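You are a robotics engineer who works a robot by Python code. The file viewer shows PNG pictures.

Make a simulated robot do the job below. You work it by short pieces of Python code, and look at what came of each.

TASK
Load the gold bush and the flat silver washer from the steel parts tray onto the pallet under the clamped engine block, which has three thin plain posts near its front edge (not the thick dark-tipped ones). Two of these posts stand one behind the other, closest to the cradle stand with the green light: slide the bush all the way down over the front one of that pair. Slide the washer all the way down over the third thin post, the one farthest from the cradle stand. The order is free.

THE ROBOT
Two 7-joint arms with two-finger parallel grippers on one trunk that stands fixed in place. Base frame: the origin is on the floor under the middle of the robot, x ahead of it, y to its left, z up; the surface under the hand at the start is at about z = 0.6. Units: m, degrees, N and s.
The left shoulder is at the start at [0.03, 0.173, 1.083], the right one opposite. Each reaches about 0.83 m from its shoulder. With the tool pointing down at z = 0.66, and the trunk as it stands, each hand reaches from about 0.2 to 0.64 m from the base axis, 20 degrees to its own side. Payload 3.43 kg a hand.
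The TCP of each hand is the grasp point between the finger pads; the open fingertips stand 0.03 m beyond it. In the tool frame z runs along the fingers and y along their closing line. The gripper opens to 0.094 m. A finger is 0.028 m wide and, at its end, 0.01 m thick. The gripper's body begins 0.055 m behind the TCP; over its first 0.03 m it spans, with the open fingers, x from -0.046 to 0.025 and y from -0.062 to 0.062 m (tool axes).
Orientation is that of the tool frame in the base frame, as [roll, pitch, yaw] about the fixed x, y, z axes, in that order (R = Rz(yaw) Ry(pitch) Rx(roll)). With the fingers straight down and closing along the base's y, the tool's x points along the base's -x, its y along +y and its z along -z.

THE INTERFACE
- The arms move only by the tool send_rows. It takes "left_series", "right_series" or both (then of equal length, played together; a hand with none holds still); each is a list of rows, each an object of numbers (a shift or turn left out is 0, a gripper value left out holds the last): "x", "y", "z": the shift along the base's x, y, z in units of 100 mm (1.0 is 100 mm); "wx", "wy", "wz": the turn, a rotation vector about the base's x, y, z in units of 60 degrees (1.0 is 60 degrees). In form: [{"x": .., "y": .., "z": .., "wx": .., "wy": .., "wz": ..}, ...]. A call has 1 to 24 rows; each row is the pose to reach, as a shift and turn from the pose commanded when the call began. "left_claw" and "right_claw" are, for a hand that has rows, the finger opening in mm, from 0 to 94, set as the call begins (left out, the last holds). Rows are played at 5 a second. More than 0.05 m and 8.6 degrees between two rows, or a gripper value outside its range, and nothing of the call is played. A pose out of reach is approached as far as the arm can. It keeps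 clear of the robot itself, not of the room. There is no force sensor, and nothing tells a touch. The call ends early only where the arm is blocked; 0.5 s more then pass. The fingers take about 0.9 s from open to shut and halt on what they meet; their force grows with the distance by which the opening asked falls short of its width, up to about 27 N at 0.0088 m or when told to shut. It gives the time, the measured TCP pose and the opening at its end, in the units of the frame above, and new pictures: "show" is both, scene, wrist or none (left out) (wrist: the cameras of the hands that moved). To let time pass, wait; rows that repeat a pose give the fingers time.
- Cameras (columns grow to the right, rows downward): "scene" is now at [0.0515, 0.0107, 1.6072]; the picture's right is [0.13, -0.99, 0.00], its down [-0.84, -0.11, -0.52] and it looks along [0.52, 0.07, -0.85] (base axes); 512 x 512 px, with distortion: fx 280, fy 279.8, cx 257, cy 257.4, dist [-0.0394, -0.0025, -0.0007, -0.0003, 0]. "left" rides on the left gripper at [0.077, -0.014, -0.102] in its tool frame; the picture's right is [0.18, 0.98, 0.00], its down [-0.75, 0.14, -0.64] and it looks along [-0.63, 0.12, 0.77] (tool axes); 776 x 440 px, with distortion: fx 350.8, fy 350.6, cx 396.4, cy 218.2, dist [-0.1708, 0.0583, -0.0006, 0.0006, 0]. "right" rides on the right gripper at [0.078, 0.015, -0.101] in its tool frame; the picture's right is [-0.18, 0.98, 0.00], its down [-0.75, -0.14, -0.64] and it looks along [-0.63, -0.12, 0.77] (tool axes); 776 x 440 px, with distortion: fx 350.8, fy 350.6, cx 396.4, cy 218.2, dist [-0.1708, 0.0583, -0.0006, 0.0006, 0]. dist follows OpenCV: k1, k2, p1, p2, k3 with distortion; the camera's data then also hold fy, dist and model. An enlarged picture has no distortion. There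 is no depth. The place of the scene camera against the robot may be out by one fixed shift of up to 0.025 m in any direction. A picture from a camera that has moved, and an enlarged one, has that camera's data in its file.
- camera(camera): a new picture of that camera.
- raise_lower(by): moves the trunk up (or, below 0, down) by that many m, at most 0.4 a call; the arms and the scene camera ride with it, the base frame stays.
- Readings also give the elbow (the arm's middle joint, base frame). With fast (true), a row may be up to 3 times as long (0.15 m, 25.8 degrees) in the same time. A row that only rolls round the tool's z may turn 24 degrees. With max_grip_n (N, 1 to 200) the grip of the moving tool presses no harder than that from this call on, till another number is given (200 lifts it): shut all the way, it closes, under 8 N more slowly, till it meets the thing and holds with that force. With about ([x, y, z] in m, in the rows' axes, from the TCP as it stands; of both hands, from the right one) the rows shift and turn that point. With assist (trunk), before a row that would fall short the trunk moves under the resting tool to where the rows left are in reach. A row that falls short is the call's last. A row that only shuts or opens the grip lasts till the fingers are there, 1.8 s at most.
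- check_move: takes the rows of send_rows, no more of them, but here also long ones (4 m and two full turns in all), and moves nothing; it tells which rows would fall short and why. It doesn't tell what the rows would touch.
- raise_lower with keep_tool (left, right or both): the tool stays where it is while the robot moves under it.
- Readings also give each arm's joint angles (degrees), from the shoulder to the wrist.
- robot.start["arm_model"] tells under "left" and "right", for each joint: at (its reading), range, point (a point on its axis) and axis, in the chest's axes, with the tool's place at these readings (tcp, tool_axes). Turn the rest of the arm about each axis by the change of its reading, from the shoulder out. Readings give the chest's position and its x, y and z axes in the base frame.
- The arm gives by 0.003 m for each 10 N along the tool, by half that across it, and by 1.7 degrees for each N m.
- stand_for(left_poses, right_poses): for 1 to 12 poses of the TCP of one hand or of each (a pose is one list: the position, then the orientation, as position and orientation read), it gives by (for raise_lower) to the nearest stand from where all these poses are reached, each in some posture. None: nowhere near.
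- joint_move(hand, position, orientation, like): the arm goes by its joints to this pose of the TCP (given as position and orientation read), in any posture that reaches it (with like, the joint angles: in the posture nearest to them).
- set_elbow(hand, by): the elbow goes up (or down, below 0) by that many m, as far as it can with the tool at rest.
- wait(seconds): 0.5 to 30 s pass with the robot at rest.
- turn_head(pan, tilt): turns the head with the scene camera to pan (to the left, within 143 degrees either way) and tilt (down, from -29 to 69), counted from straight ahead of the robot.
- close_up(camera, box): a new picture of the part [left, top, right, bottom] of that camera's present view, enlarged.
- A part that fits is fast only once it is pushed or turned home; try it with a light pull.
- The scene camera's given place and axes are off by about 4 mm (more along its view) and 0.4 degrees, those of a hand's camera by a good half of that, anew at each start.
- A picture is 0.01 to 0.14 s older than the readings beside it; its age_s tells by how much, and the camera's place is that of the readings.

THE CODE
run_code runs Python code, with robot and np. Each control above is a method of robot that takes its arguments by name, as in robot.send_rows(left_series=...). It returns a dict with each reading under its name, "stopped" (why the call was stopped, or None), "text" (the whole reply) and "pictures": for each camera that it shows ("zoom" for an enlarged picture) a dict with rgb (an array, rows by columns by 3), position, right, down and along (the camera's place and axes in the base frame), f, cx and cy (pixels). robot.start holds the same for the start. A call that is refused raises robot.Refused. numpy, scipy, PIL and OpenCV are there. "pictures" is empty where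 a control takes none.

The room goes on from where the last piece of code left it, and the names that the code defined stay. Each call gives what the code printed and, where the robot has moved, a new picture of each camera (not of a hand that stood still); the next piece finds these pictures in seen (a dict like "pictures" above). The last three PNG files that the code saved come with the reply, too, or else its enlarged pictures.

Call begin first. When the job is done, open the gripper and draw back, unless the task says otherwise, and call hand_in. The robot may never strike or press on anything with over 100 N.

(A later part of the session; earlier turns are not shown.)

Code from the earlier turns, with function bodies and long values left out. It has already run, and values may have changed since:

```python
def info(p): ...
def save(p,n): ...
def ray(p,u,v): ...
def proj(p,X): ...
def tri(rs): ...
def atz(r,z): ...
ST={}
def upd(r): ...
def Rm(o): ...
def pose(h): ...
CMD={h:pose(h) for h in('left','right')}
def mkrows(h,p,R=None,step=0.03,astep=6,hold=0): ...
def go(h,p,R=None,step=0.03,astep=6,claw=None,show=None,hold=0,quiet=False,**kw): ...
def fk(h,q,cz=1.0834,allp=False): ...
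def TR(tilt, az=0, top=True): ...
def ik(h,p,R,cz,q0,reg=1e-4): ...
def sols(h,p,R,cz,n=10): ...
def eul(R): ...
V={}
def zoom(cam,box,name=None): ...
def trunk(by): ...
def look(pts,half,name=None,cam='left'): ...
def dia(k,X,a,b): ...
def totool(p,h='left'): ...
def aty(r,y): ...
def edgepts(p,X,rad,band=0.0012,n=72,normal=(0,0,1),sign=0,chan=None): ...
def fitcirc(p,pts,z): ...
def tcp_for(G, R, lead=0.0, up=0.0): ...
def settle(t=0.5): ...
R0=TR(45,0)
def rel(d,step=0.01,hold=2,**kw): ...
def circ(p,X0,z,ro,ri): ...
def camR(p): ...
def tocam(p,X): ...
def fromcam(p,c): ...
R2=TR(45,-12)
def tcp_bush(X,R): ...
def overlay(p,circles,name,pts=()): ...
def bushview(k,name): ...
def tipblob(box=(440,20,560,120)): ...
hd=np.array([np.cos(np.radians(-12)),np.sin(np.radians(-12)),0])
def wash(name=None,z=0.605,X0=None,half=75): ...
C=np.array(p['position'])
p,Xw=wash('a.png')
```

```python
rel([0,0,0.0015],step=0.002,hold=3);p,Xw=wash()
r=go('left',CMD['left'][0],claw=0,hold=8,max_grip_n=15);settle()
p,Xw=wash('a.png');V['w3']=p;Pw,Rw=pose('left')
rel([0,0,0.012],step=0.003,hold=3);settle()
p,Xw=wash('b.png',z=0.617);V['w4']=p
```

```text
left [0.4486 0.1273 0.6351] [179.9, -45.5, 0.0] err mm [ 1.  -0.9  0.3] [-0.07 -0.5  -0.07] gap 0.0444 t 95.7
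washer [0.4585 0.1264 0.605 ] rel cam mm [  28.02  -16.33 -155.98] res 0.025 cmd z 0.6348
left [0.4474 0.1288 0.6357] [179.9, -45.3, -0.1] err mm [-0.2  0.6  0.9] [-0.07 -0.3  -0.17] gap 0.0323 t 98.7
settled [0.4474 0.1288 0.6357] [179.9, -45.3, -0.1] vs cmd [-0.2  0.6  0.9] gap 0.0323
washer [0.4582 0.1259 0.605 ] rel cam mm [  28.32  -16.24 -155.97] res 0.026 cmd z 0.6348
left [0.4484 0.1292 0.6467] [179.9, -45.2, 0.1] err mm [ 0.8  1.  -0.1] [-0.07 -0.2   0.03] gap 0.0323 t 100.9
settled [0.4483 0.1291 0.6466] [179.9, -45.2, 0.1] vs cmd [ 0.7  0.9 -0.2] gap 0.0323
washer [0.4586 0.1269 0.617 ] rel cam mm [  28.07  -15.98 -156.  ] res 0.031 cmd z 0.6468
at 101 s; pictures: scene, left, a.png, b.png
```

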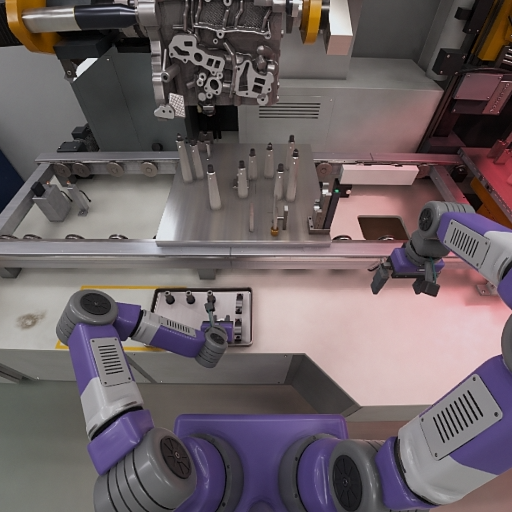

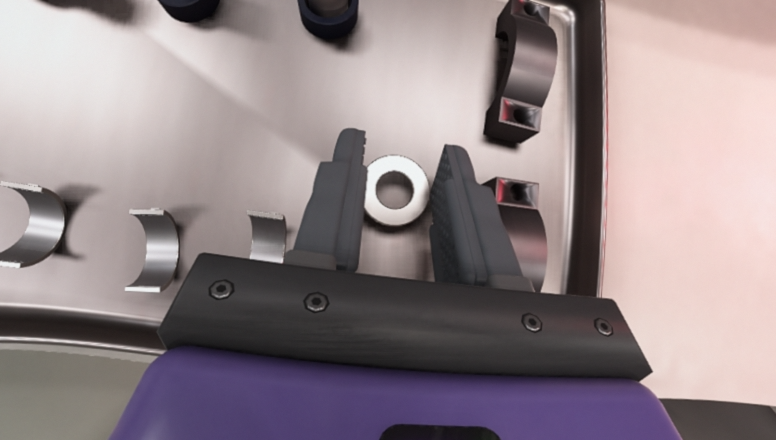

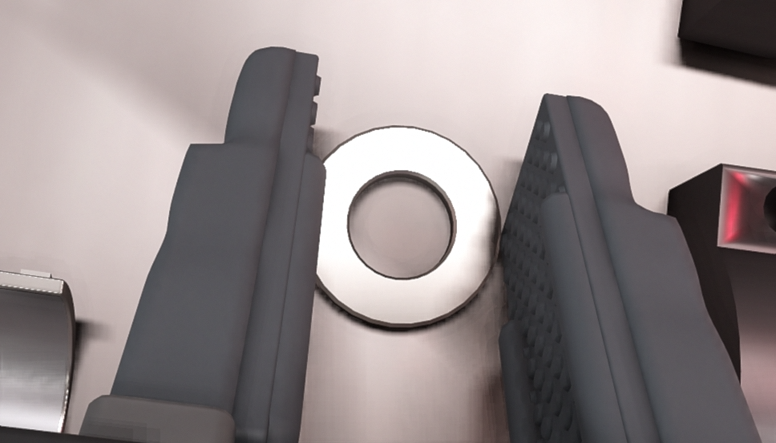

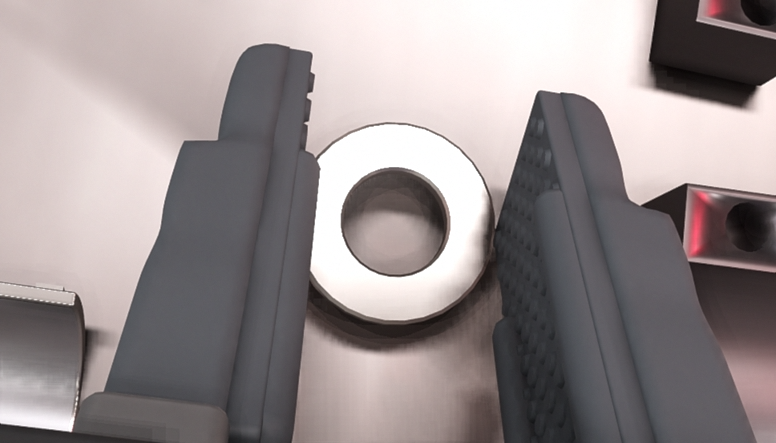

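```python
Wc=tocam(p,Xw);Wax=camR(p).T@[0,0,1.]
P,R=pose('left');Wtool=R.inv().apply(Xw-P);print(Xw-P)
rel([0.005,0,0.05],step=0.008,hold=0)
go('left',[0.49,0.125,0.99],step=0.016,hold=2)
f=robot.camera(camera='left')['pictures']['left'];X=fromcam(f,Wc);p,Xw=wash('a.png',z=X[2],X0=X)
assert ST['left_finger_gap']>0.03
L=np.array([0.7188,0.0275,0.9195])
go('left',L+[0,0,0.003+0.033]-R2.apply(Wtool),R2,step=0.012,hold=2);settle()
def washview(k,name,half=48):
    f=robot.camera(camera='left')['pictures']['left']
    X=fromcam(f,Wc);p=look([X],half);V[k]=p;X=fromcam(p,Wc)
    overlay(p,[(X,0.0089,'red'),([X[0],X[1],0.9195],0.003,'lime')],name);print('washer top',X.round(4))
    return X
X=washview('l1','b.png')
```

```text
[ 0.01027275 -0.00218071 -0.02960393]
left [0.4521 0.1285 0.6948] [179.9, -45.2, 0.1] err mm [-0.5  0.3 -2. ] [-0.07 -0.2   0.03] gap 0.0323 t 103.2
left [0.4901 0.124  0.9909] [179.9, -45.2, 0.1] err mm [ 0.1 -1.   0.9] [-0.07 -0.2   0.03] gap 0.0323 t 107.5
washer [0.5006 0.122  0.9608] rel cam mm [  28.2   -16.25 -156.18] res 0.04 cmd z 0.99
left [0.7096 0.0319 0.9849] [179.5, -44.9, -11.8] err mm [ 0.3  0.2 -0.2] [-0.33  0.17 -0.15] gap 0.0323 t 112.2
settled [0.7095 0.032  0.9849] [179.5, -44.8, -11.6] vs cmd [ 0.2  0.3 -0.2] gap 0.0323
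washer top [0.7196 0.0284 0.9551]
at 113 s; pictures: scene, left, a.png, b.png
```

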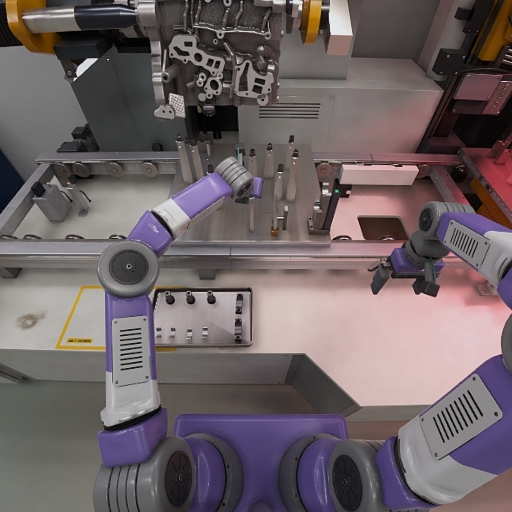

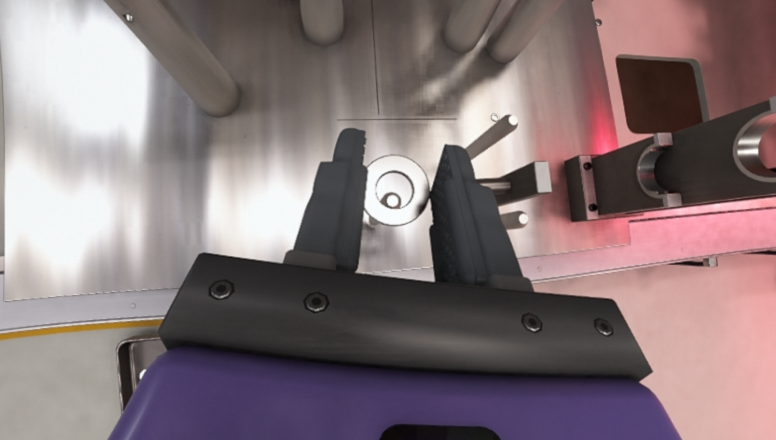

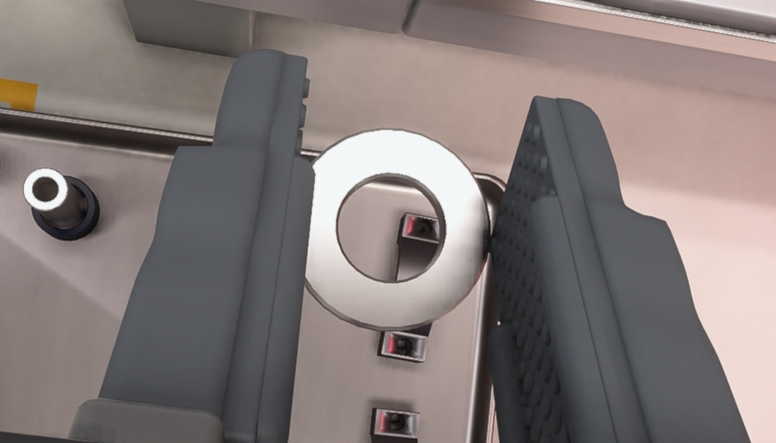

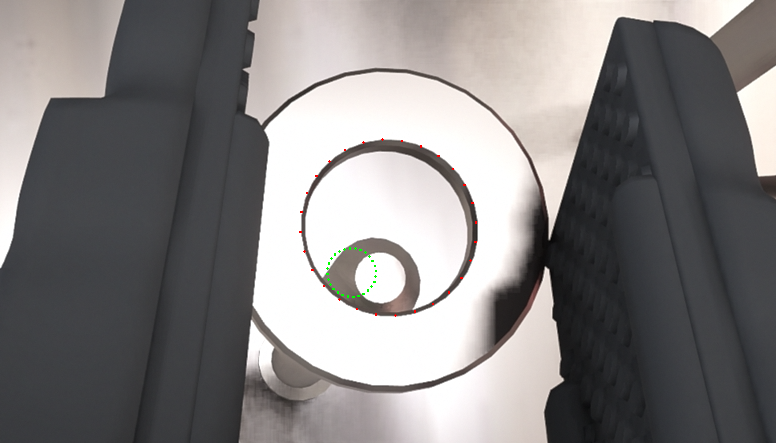

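```python
T=atz(ray(V['l1'],380,278),0.9195);d=T-X;print(T,d)
rel([d[0],d[1],-0.026],step=0.005);settle();X=washview('l2','a.png')
```

```text
[0.71870836 0.02490836 0.9195    ] [-0.00087491 -0.00344196 -0.03558183]
left [0.7089 0.0279 0.9593] [179.5, -44.8, -11.6] err mm [ 0.5 -0.4  0.2] [-0.31  0.27  0.05] gap 0.0323 t 114.4
settled [0.709  0.028  0.9596] [179.5, -44.8, -11.6] vs cmd [ 0.6 -0.3  0.5] gap 0.0323
washer top [0.7182 0.0245 0.9283]
at 115 s; pictures: scene, left, a.png
```

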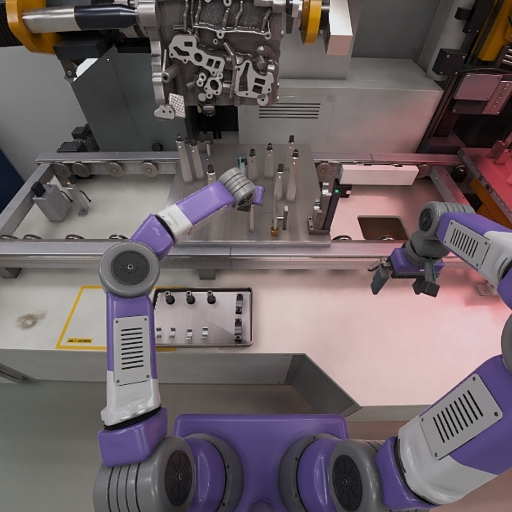

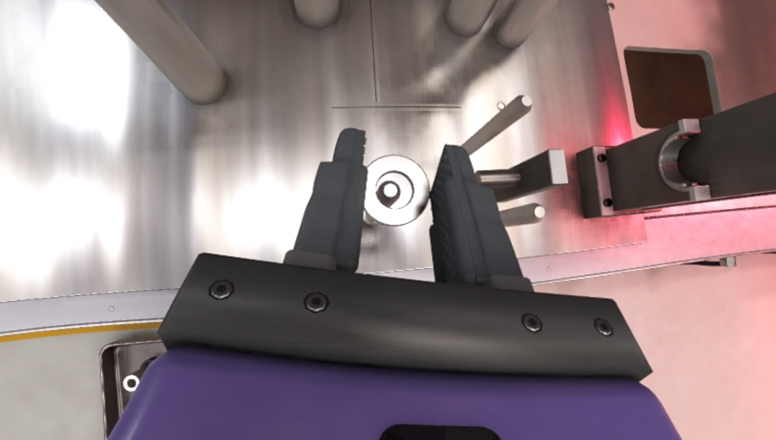

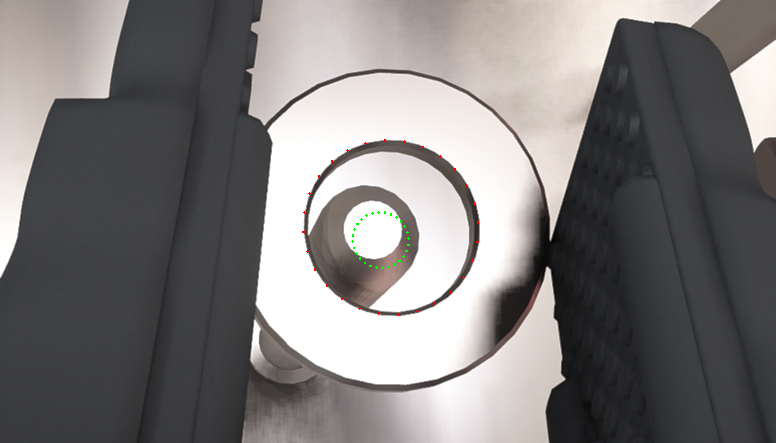

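```python
rel([0.0010,0.0006,-0.024],step=0.004);settle();X=washview('l3','a.png')
rel([0,0,-0.025],step=0.005);settle();X=washview('l4','b.png',55)
```

```text
left [0.7085 0.03   0.9343] [179.5, -44.8, -11.6] err mm [-0.9  1.1 -0.8] [-0.31  0.27  0.05] gap 0.0323 t 116.8
settled [0.7085 0.03   0.9345] [179.5, -44.8, -11.6] vs cmd [-0.9  1.1 -0.6] gap 0.0323
washer top [0.7187 0.0255 0.9059]
left [0.7094 0.0289 0.9085] [179.7, -44.9, -11.7] err mm [-0.   0.  -1.6] [-0.19  0.14  0.09] gap 0.0323 t 119.0
settled [0.7094 0.0289 0.9087] [179.6, -44.9, -11.6] vs cmd [-0.   0.  -1.4] gap 0.0323
washer top [0.7202 0.0254 0.8803]
at 120 s; pictures: scene, left, a.png, b.png
```

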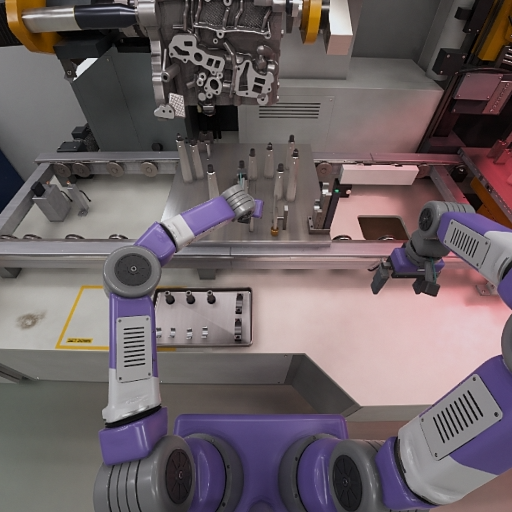

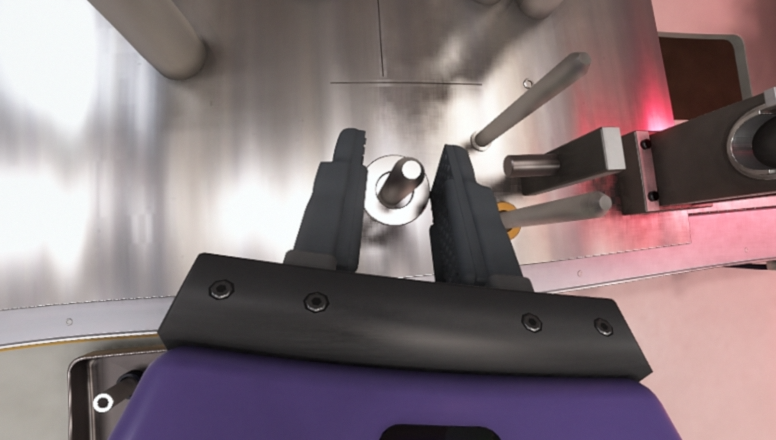

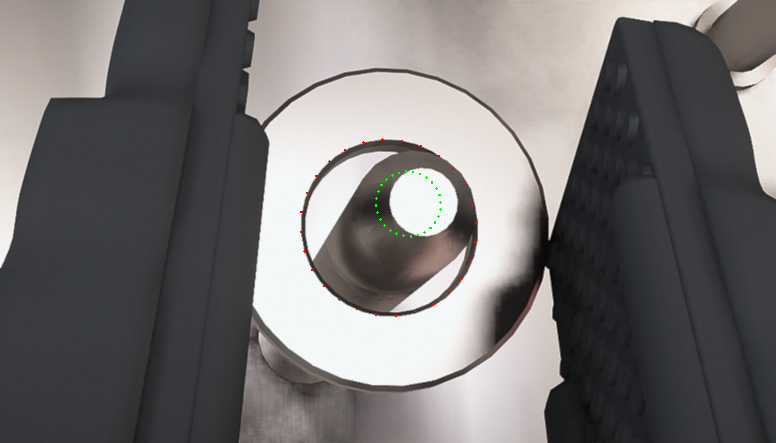

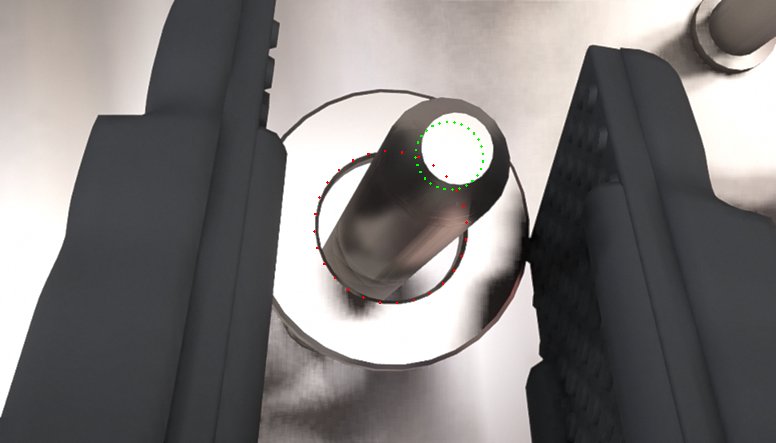

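```python
rel([0,0,-0.035],step=0.005);settle();X=washview('l5','a.png',55)
rel([0,0,-0.034],step=0.005);settle();X=washview('l6','b.png',55)
```

```text
left [0.711  0.0287 0.8738] [179.6, -44.9, -11.6] err mm [ 1.6 -0.2 -1.3] [-0.26  0.16  0.12] gap 0.0323 t 121.6
settled [0.711  0.0287 0.8739] [179.6, -44.9, -11.6] vs cmd [ 1.6 -0.2 -1.2] gap 0.0323
washer top [0.7188 0.0239 0.8433]
left [0.7098 0.0297 0.84  ] [179.6, -44.9, -11.6] err mm [ 0.4  0.8 -1.1] [-0.26  0.16  0.12] gap 0.0323 t 124.0
settled [0.7099 0.0297 0.8402] [179.6, -44.9, -11.6] vs cmd [ 0.5  0.8 -0.9] gap 0.0323
washer top [0.7193 0.0251 0.8103]
at 125 s; pictures: scene, left, a.png, b.png
```

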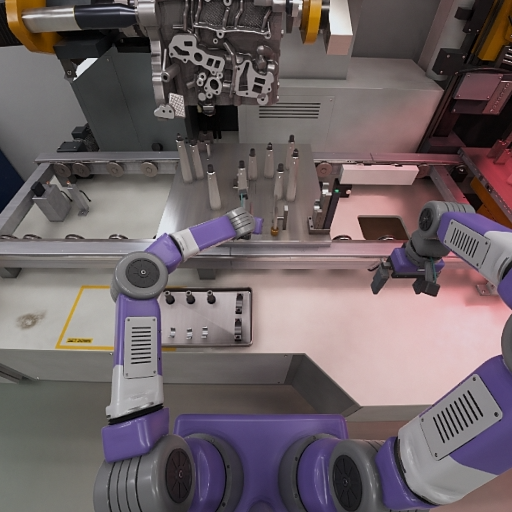

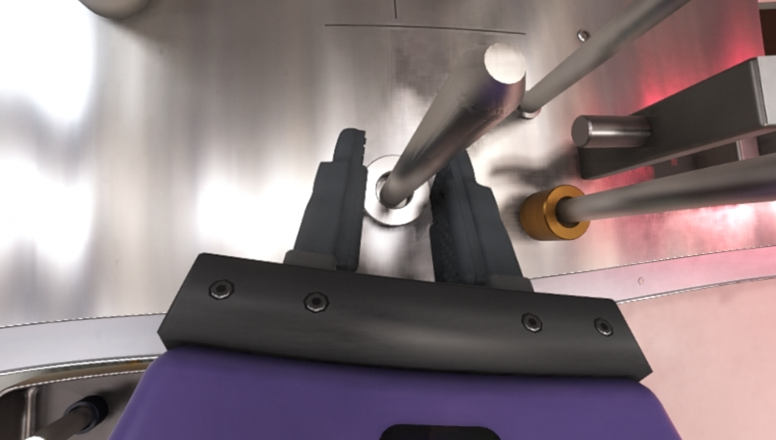

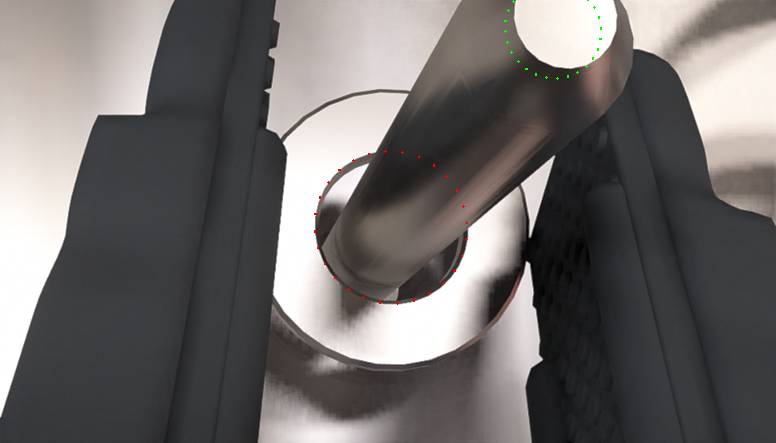

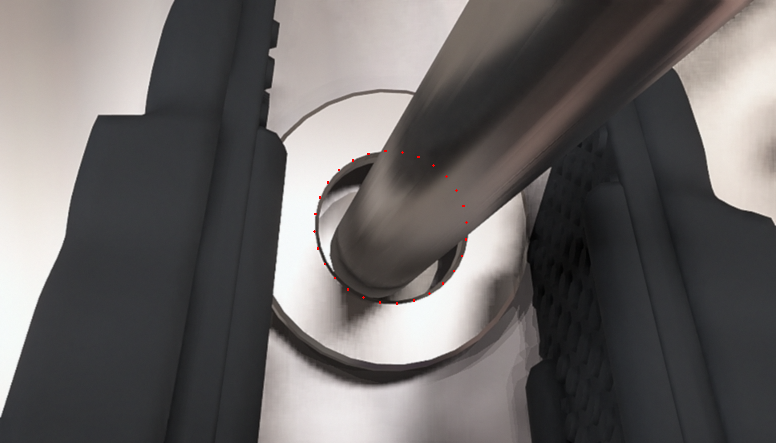

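```python
rel([-0.0004,0.0004,-0.004],step=0.002,hold=3);settle()
def collarview(name):
    f=robot.camera(camera='left')['pictures']['left']
    X=fromcam(f,Wc);p=look([X],30);X=fromcam(p,Wc)
    overlay(p,[(X,0.0089,'red'),([X[0],X[1],0.8],0.0079,'lime')],name);print('washer top',X.round(4));return p
p=collarview('a.png')
```

```text
left [0.7092 0.0278 0.836 ] [179.6, -44.9, -11.6] err mm [ 0.2 -1.5 -1.1] [-0.26  0.16  0.12] gap 0.0323 t 125.8
settled [0.7092 0.0278 0.8361] [179.6, -44.9, -11.6] vs cmd [ 0.2 -1.5 -1. ] gap 0.0323
washer top [0.7201 0.0248 0.8062]
at 126 s; pictures: scene, left, a.png
```

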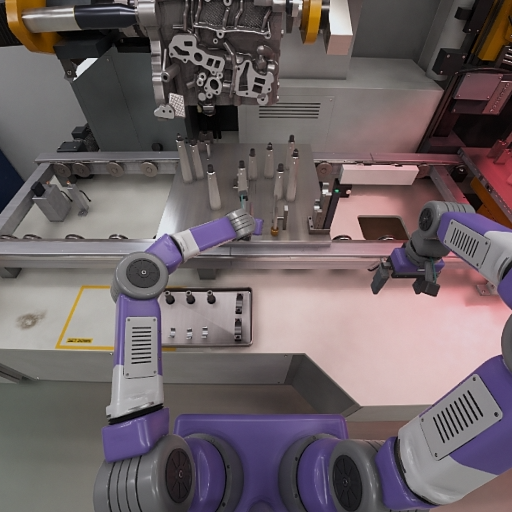

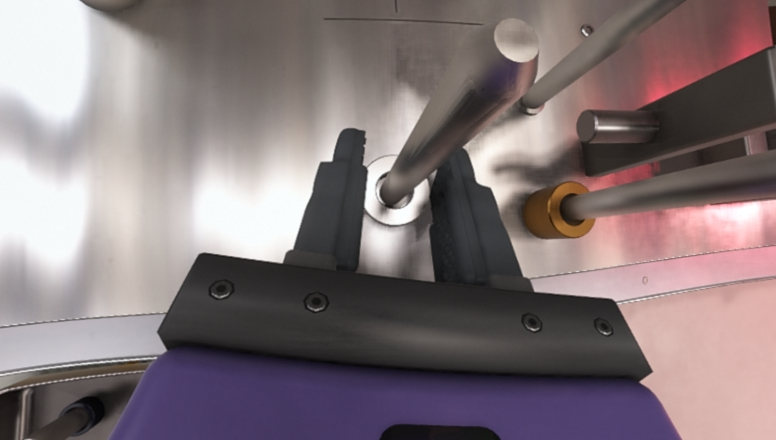

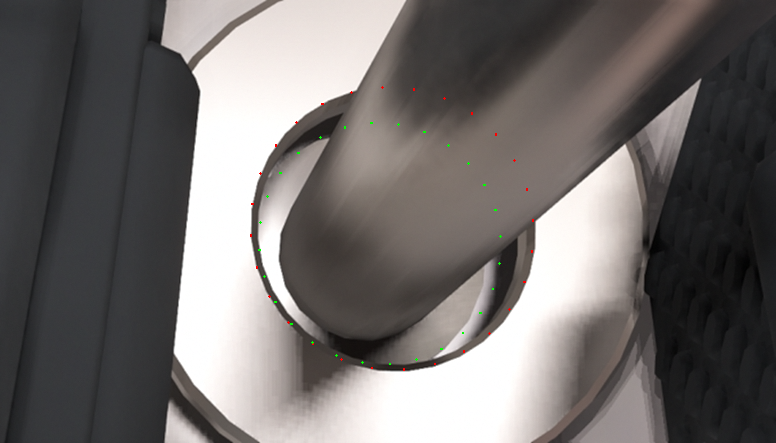

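```python
rel([-0.0003,0.0005,-0.002],step=0.002,hold=3);p=collarview('a.png')
rel([0,0,-0.0012],step=0.002,hold=3);p=collarview('b.png')
rel([0,0,-0.001],step=0.002,hold=3);p=collarview('c.png')
```

```text
left [0.7095 0.0296 0.8336] [179.6, -44.9, -11.6] err mm [ 0.8 -0.2 -1.5] [-0.26  0.16  0.12] gap 0.0323 t 127.4
washer top [0.7187 0.025  0.8044]
left [0.7095 0.0295 0.8332] [179.7, -45.0, -11.8] err mm [ 0.8 -0.3 -0.7] [-0.21  0.04 -0.01] gap 0.0323 t 128.3
washer top [0.7188 0.0249 0.804 ]
left [0.7093 0.0297 0.8332] [179.6, -45.1, -11.8] err mm [ 0.6 -0.1  0.3] [-0.3  -0.04 -0.08] gap 0.0323 t 129.2
washer top [0.7191 0.025  0.8055]
at 129 s; pictures: scene, a.png, b.png, c.png
```

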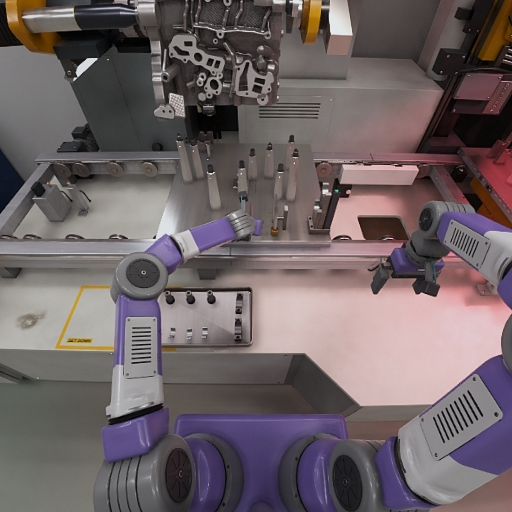

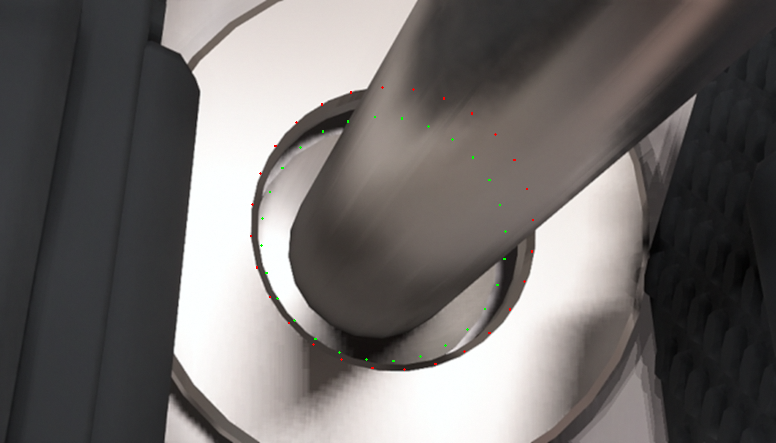

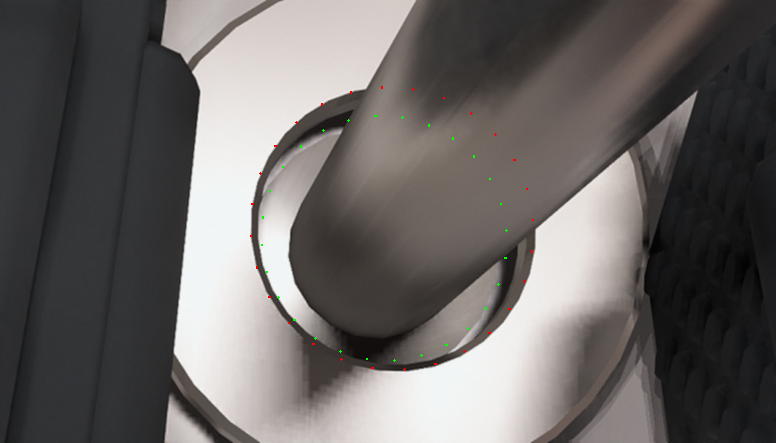

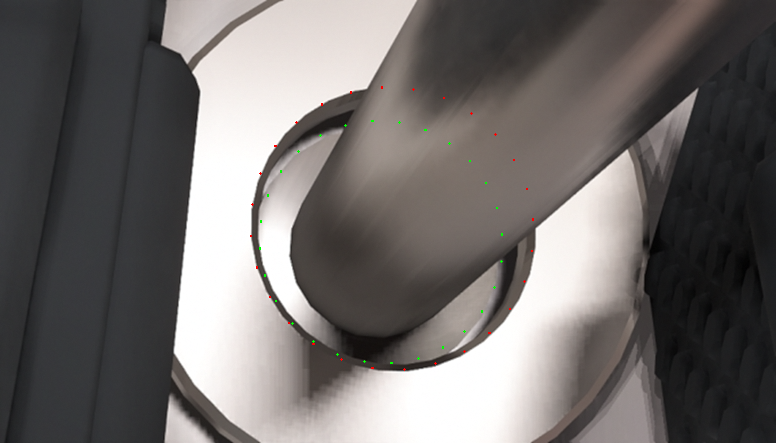

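```python
rel([0,0,0.0015],step=0.002,hold=2)
r=go('left',CMD['left'][0],claw=42,hold=4);settle()
z=zoom('left',[330,120,480,240],'a.png')
rel([0,0,0.008],step=0.004)
rel(-hd*0.045+[0,0,0.005],step=0.008)
rel(-hd*0.02+[0,0,0.045],step=0.015);settle()
V['e1']=look([[0.719,0.025,0.80]],40,'b.png')
V['e2']=look([[0.719,0.025,0.80],[0.704,-0.052,0.82]],50,'c.png')
```

```text
left [0.7093 0.0301 0.8324] [179.5, -44.8, -11.7] err mm [ 0.6  0.3 -2. ] [-0.31  0.27 -0.05] gap 0.0323 t 130.2
left [0.7088 0.0294 0.8331] [179.5, -44.8, -11.7] err mm [ 0.1 -0.4 -1.3] [-0.31  0.27 -0.05] gap 0.0423 t 131.7
settled [0.7088 0.0294 0.8331] [179.5, -44.7, -11.7] vs cmd [ 0.1 -0.4 -1.3] gap 0.0423
left [0.7107 0.0291 0.8407] [179.5, -44.8, -11.8] err mm [ 2.  -0.7 -1.7] [-0.31  0.27 -0.15] gap 0.0423 t 133.3
left [0.6659 0.0391 0.8468] [179.6, -44.8, -11.7] err mm [ 1.2 -0.  -0.6] [-0.24  0.25  0.02] gap 0.0423 t 135.0
left [0.6449 0.0454 0.8899] [179.5, -44.8, -11.7] err mm [-0.2  2.1 -2.5] [-0.31  0.27 -0.05] gap 0.0423 t 136.3
settled [0.6448 0.0454 0.8898] [179.5, -44.7, -11.7] vs cmd [-0.3  2.1 -2.6] gap 0.0423
at 137 s; pictures: scene, left, a.png, b.png, c.png
```

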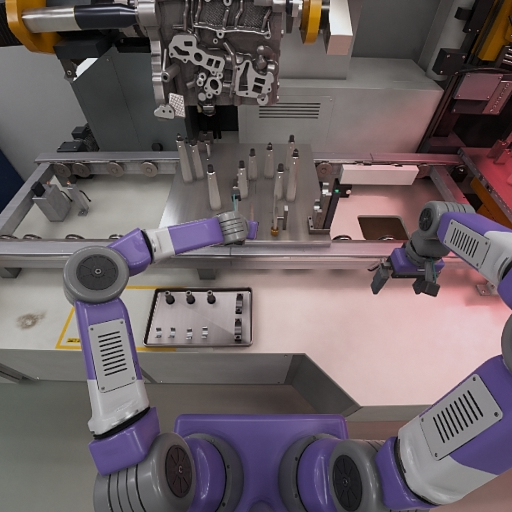

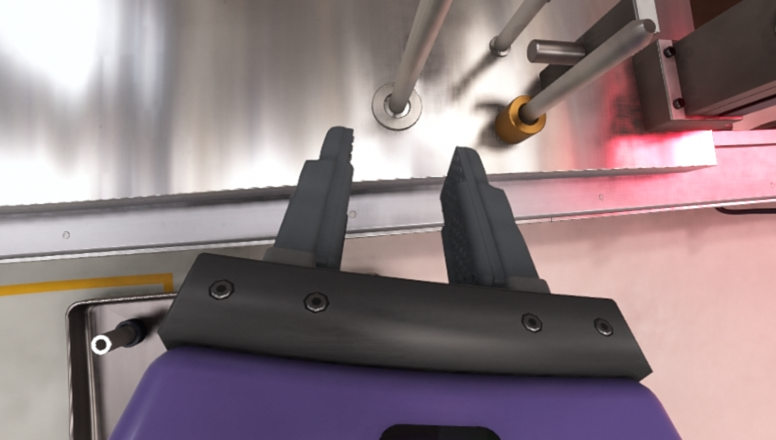

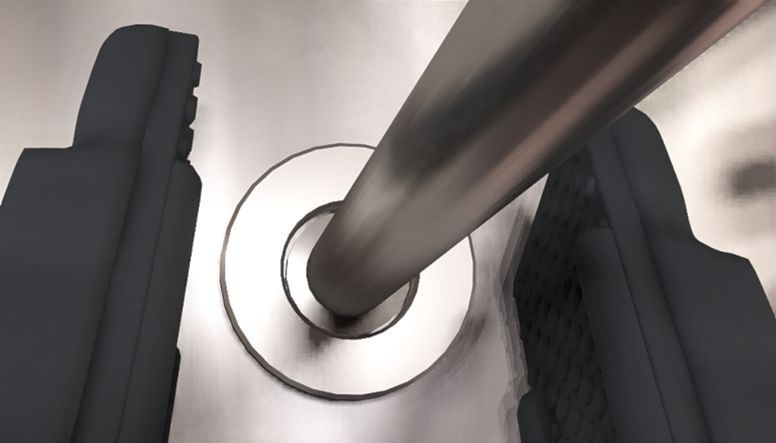

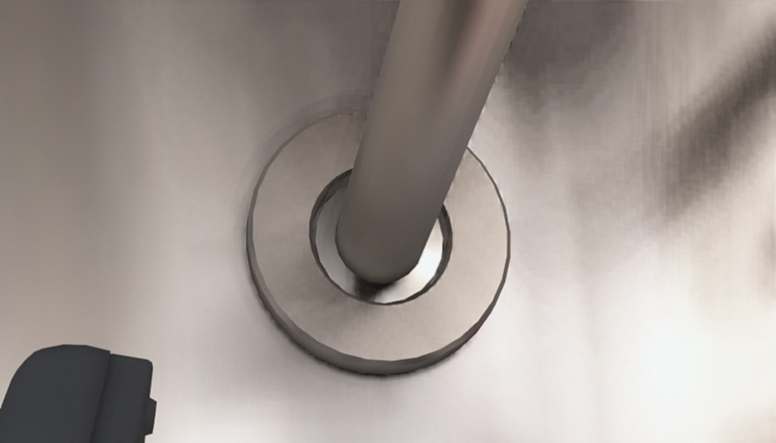

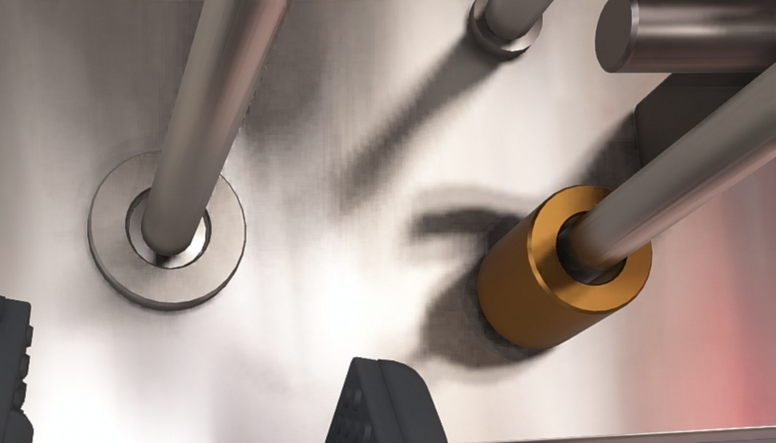

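```python
print('bush top',tri([ray(V['f10'],409,183),ray(V['e2'],591,248)]))
go('left',[0.52,0.12,0.95],R0,step=0.02)
go('left',[0.47,0.20,0.95],R0,step=0.02,claw=94,hold=4,max_grip_n=200);settle(2.0)
z=zoom('scene',[225,175,345,260],'a.png');z=zoom('scene',[135,270,265,360],'b.png')
```

```text
bush top (array([ 0.70292855, -0.05204907,  0.82480202]), [0.0006, 0.0006])
left [0.5208 0.1201 0.9482] [179.5, -45.1, 0.3] err mm [ 0.8  0.1 -1.8] [-0.35 -0.1  -0.05] gap 0.0423 t 138.9
left [0.472  0.1984 0.9478] [179.4, -44.7, 0.3] err mm [ 2.  -1.6 -2.2] [-0.43  0.3  -0.12] gap 0.0938 t 140.9
settled [0.472  0.1983 0.9478] [179.4, -44.7, 0.3] vs cmd [ 2.  -1.7 -2.2] gap 0.0938
at 143 s; pictures: scene, left, a.png, b.png
```

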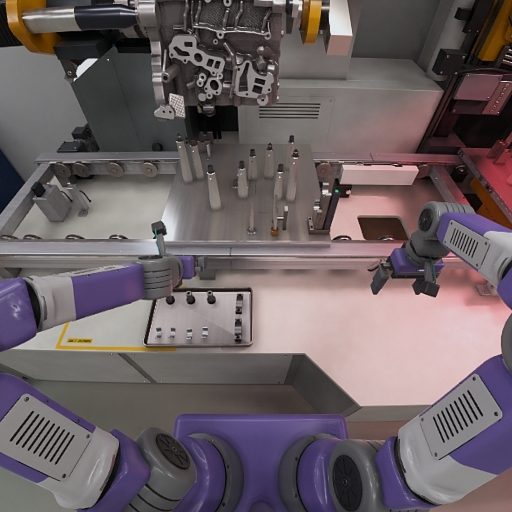

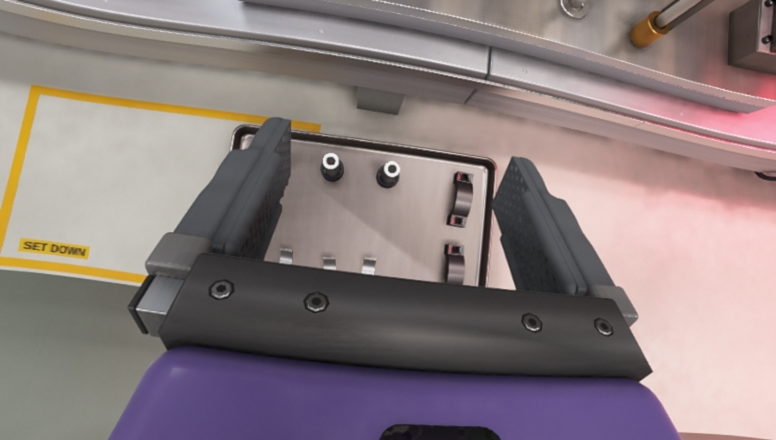

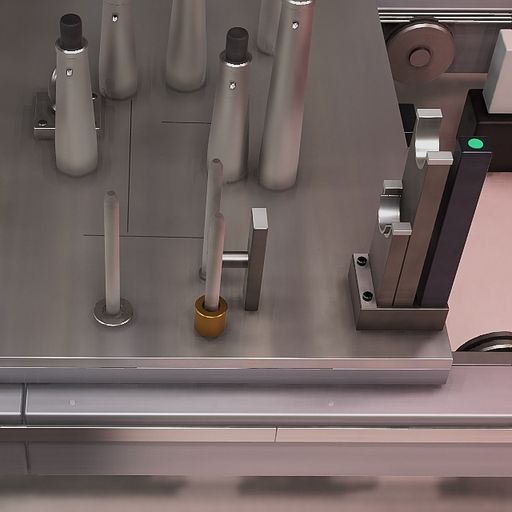

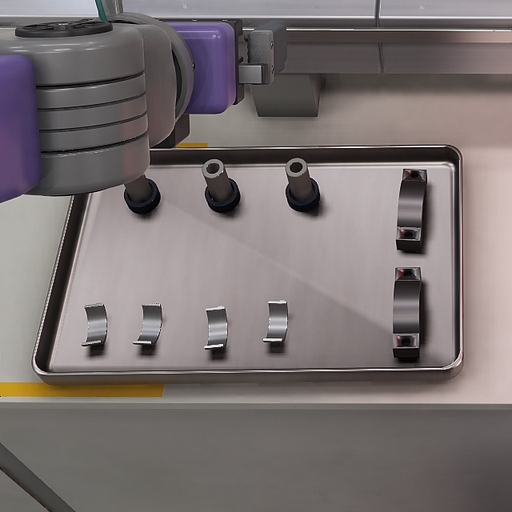

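Request:
hand_in()

```text
Handed in.
```

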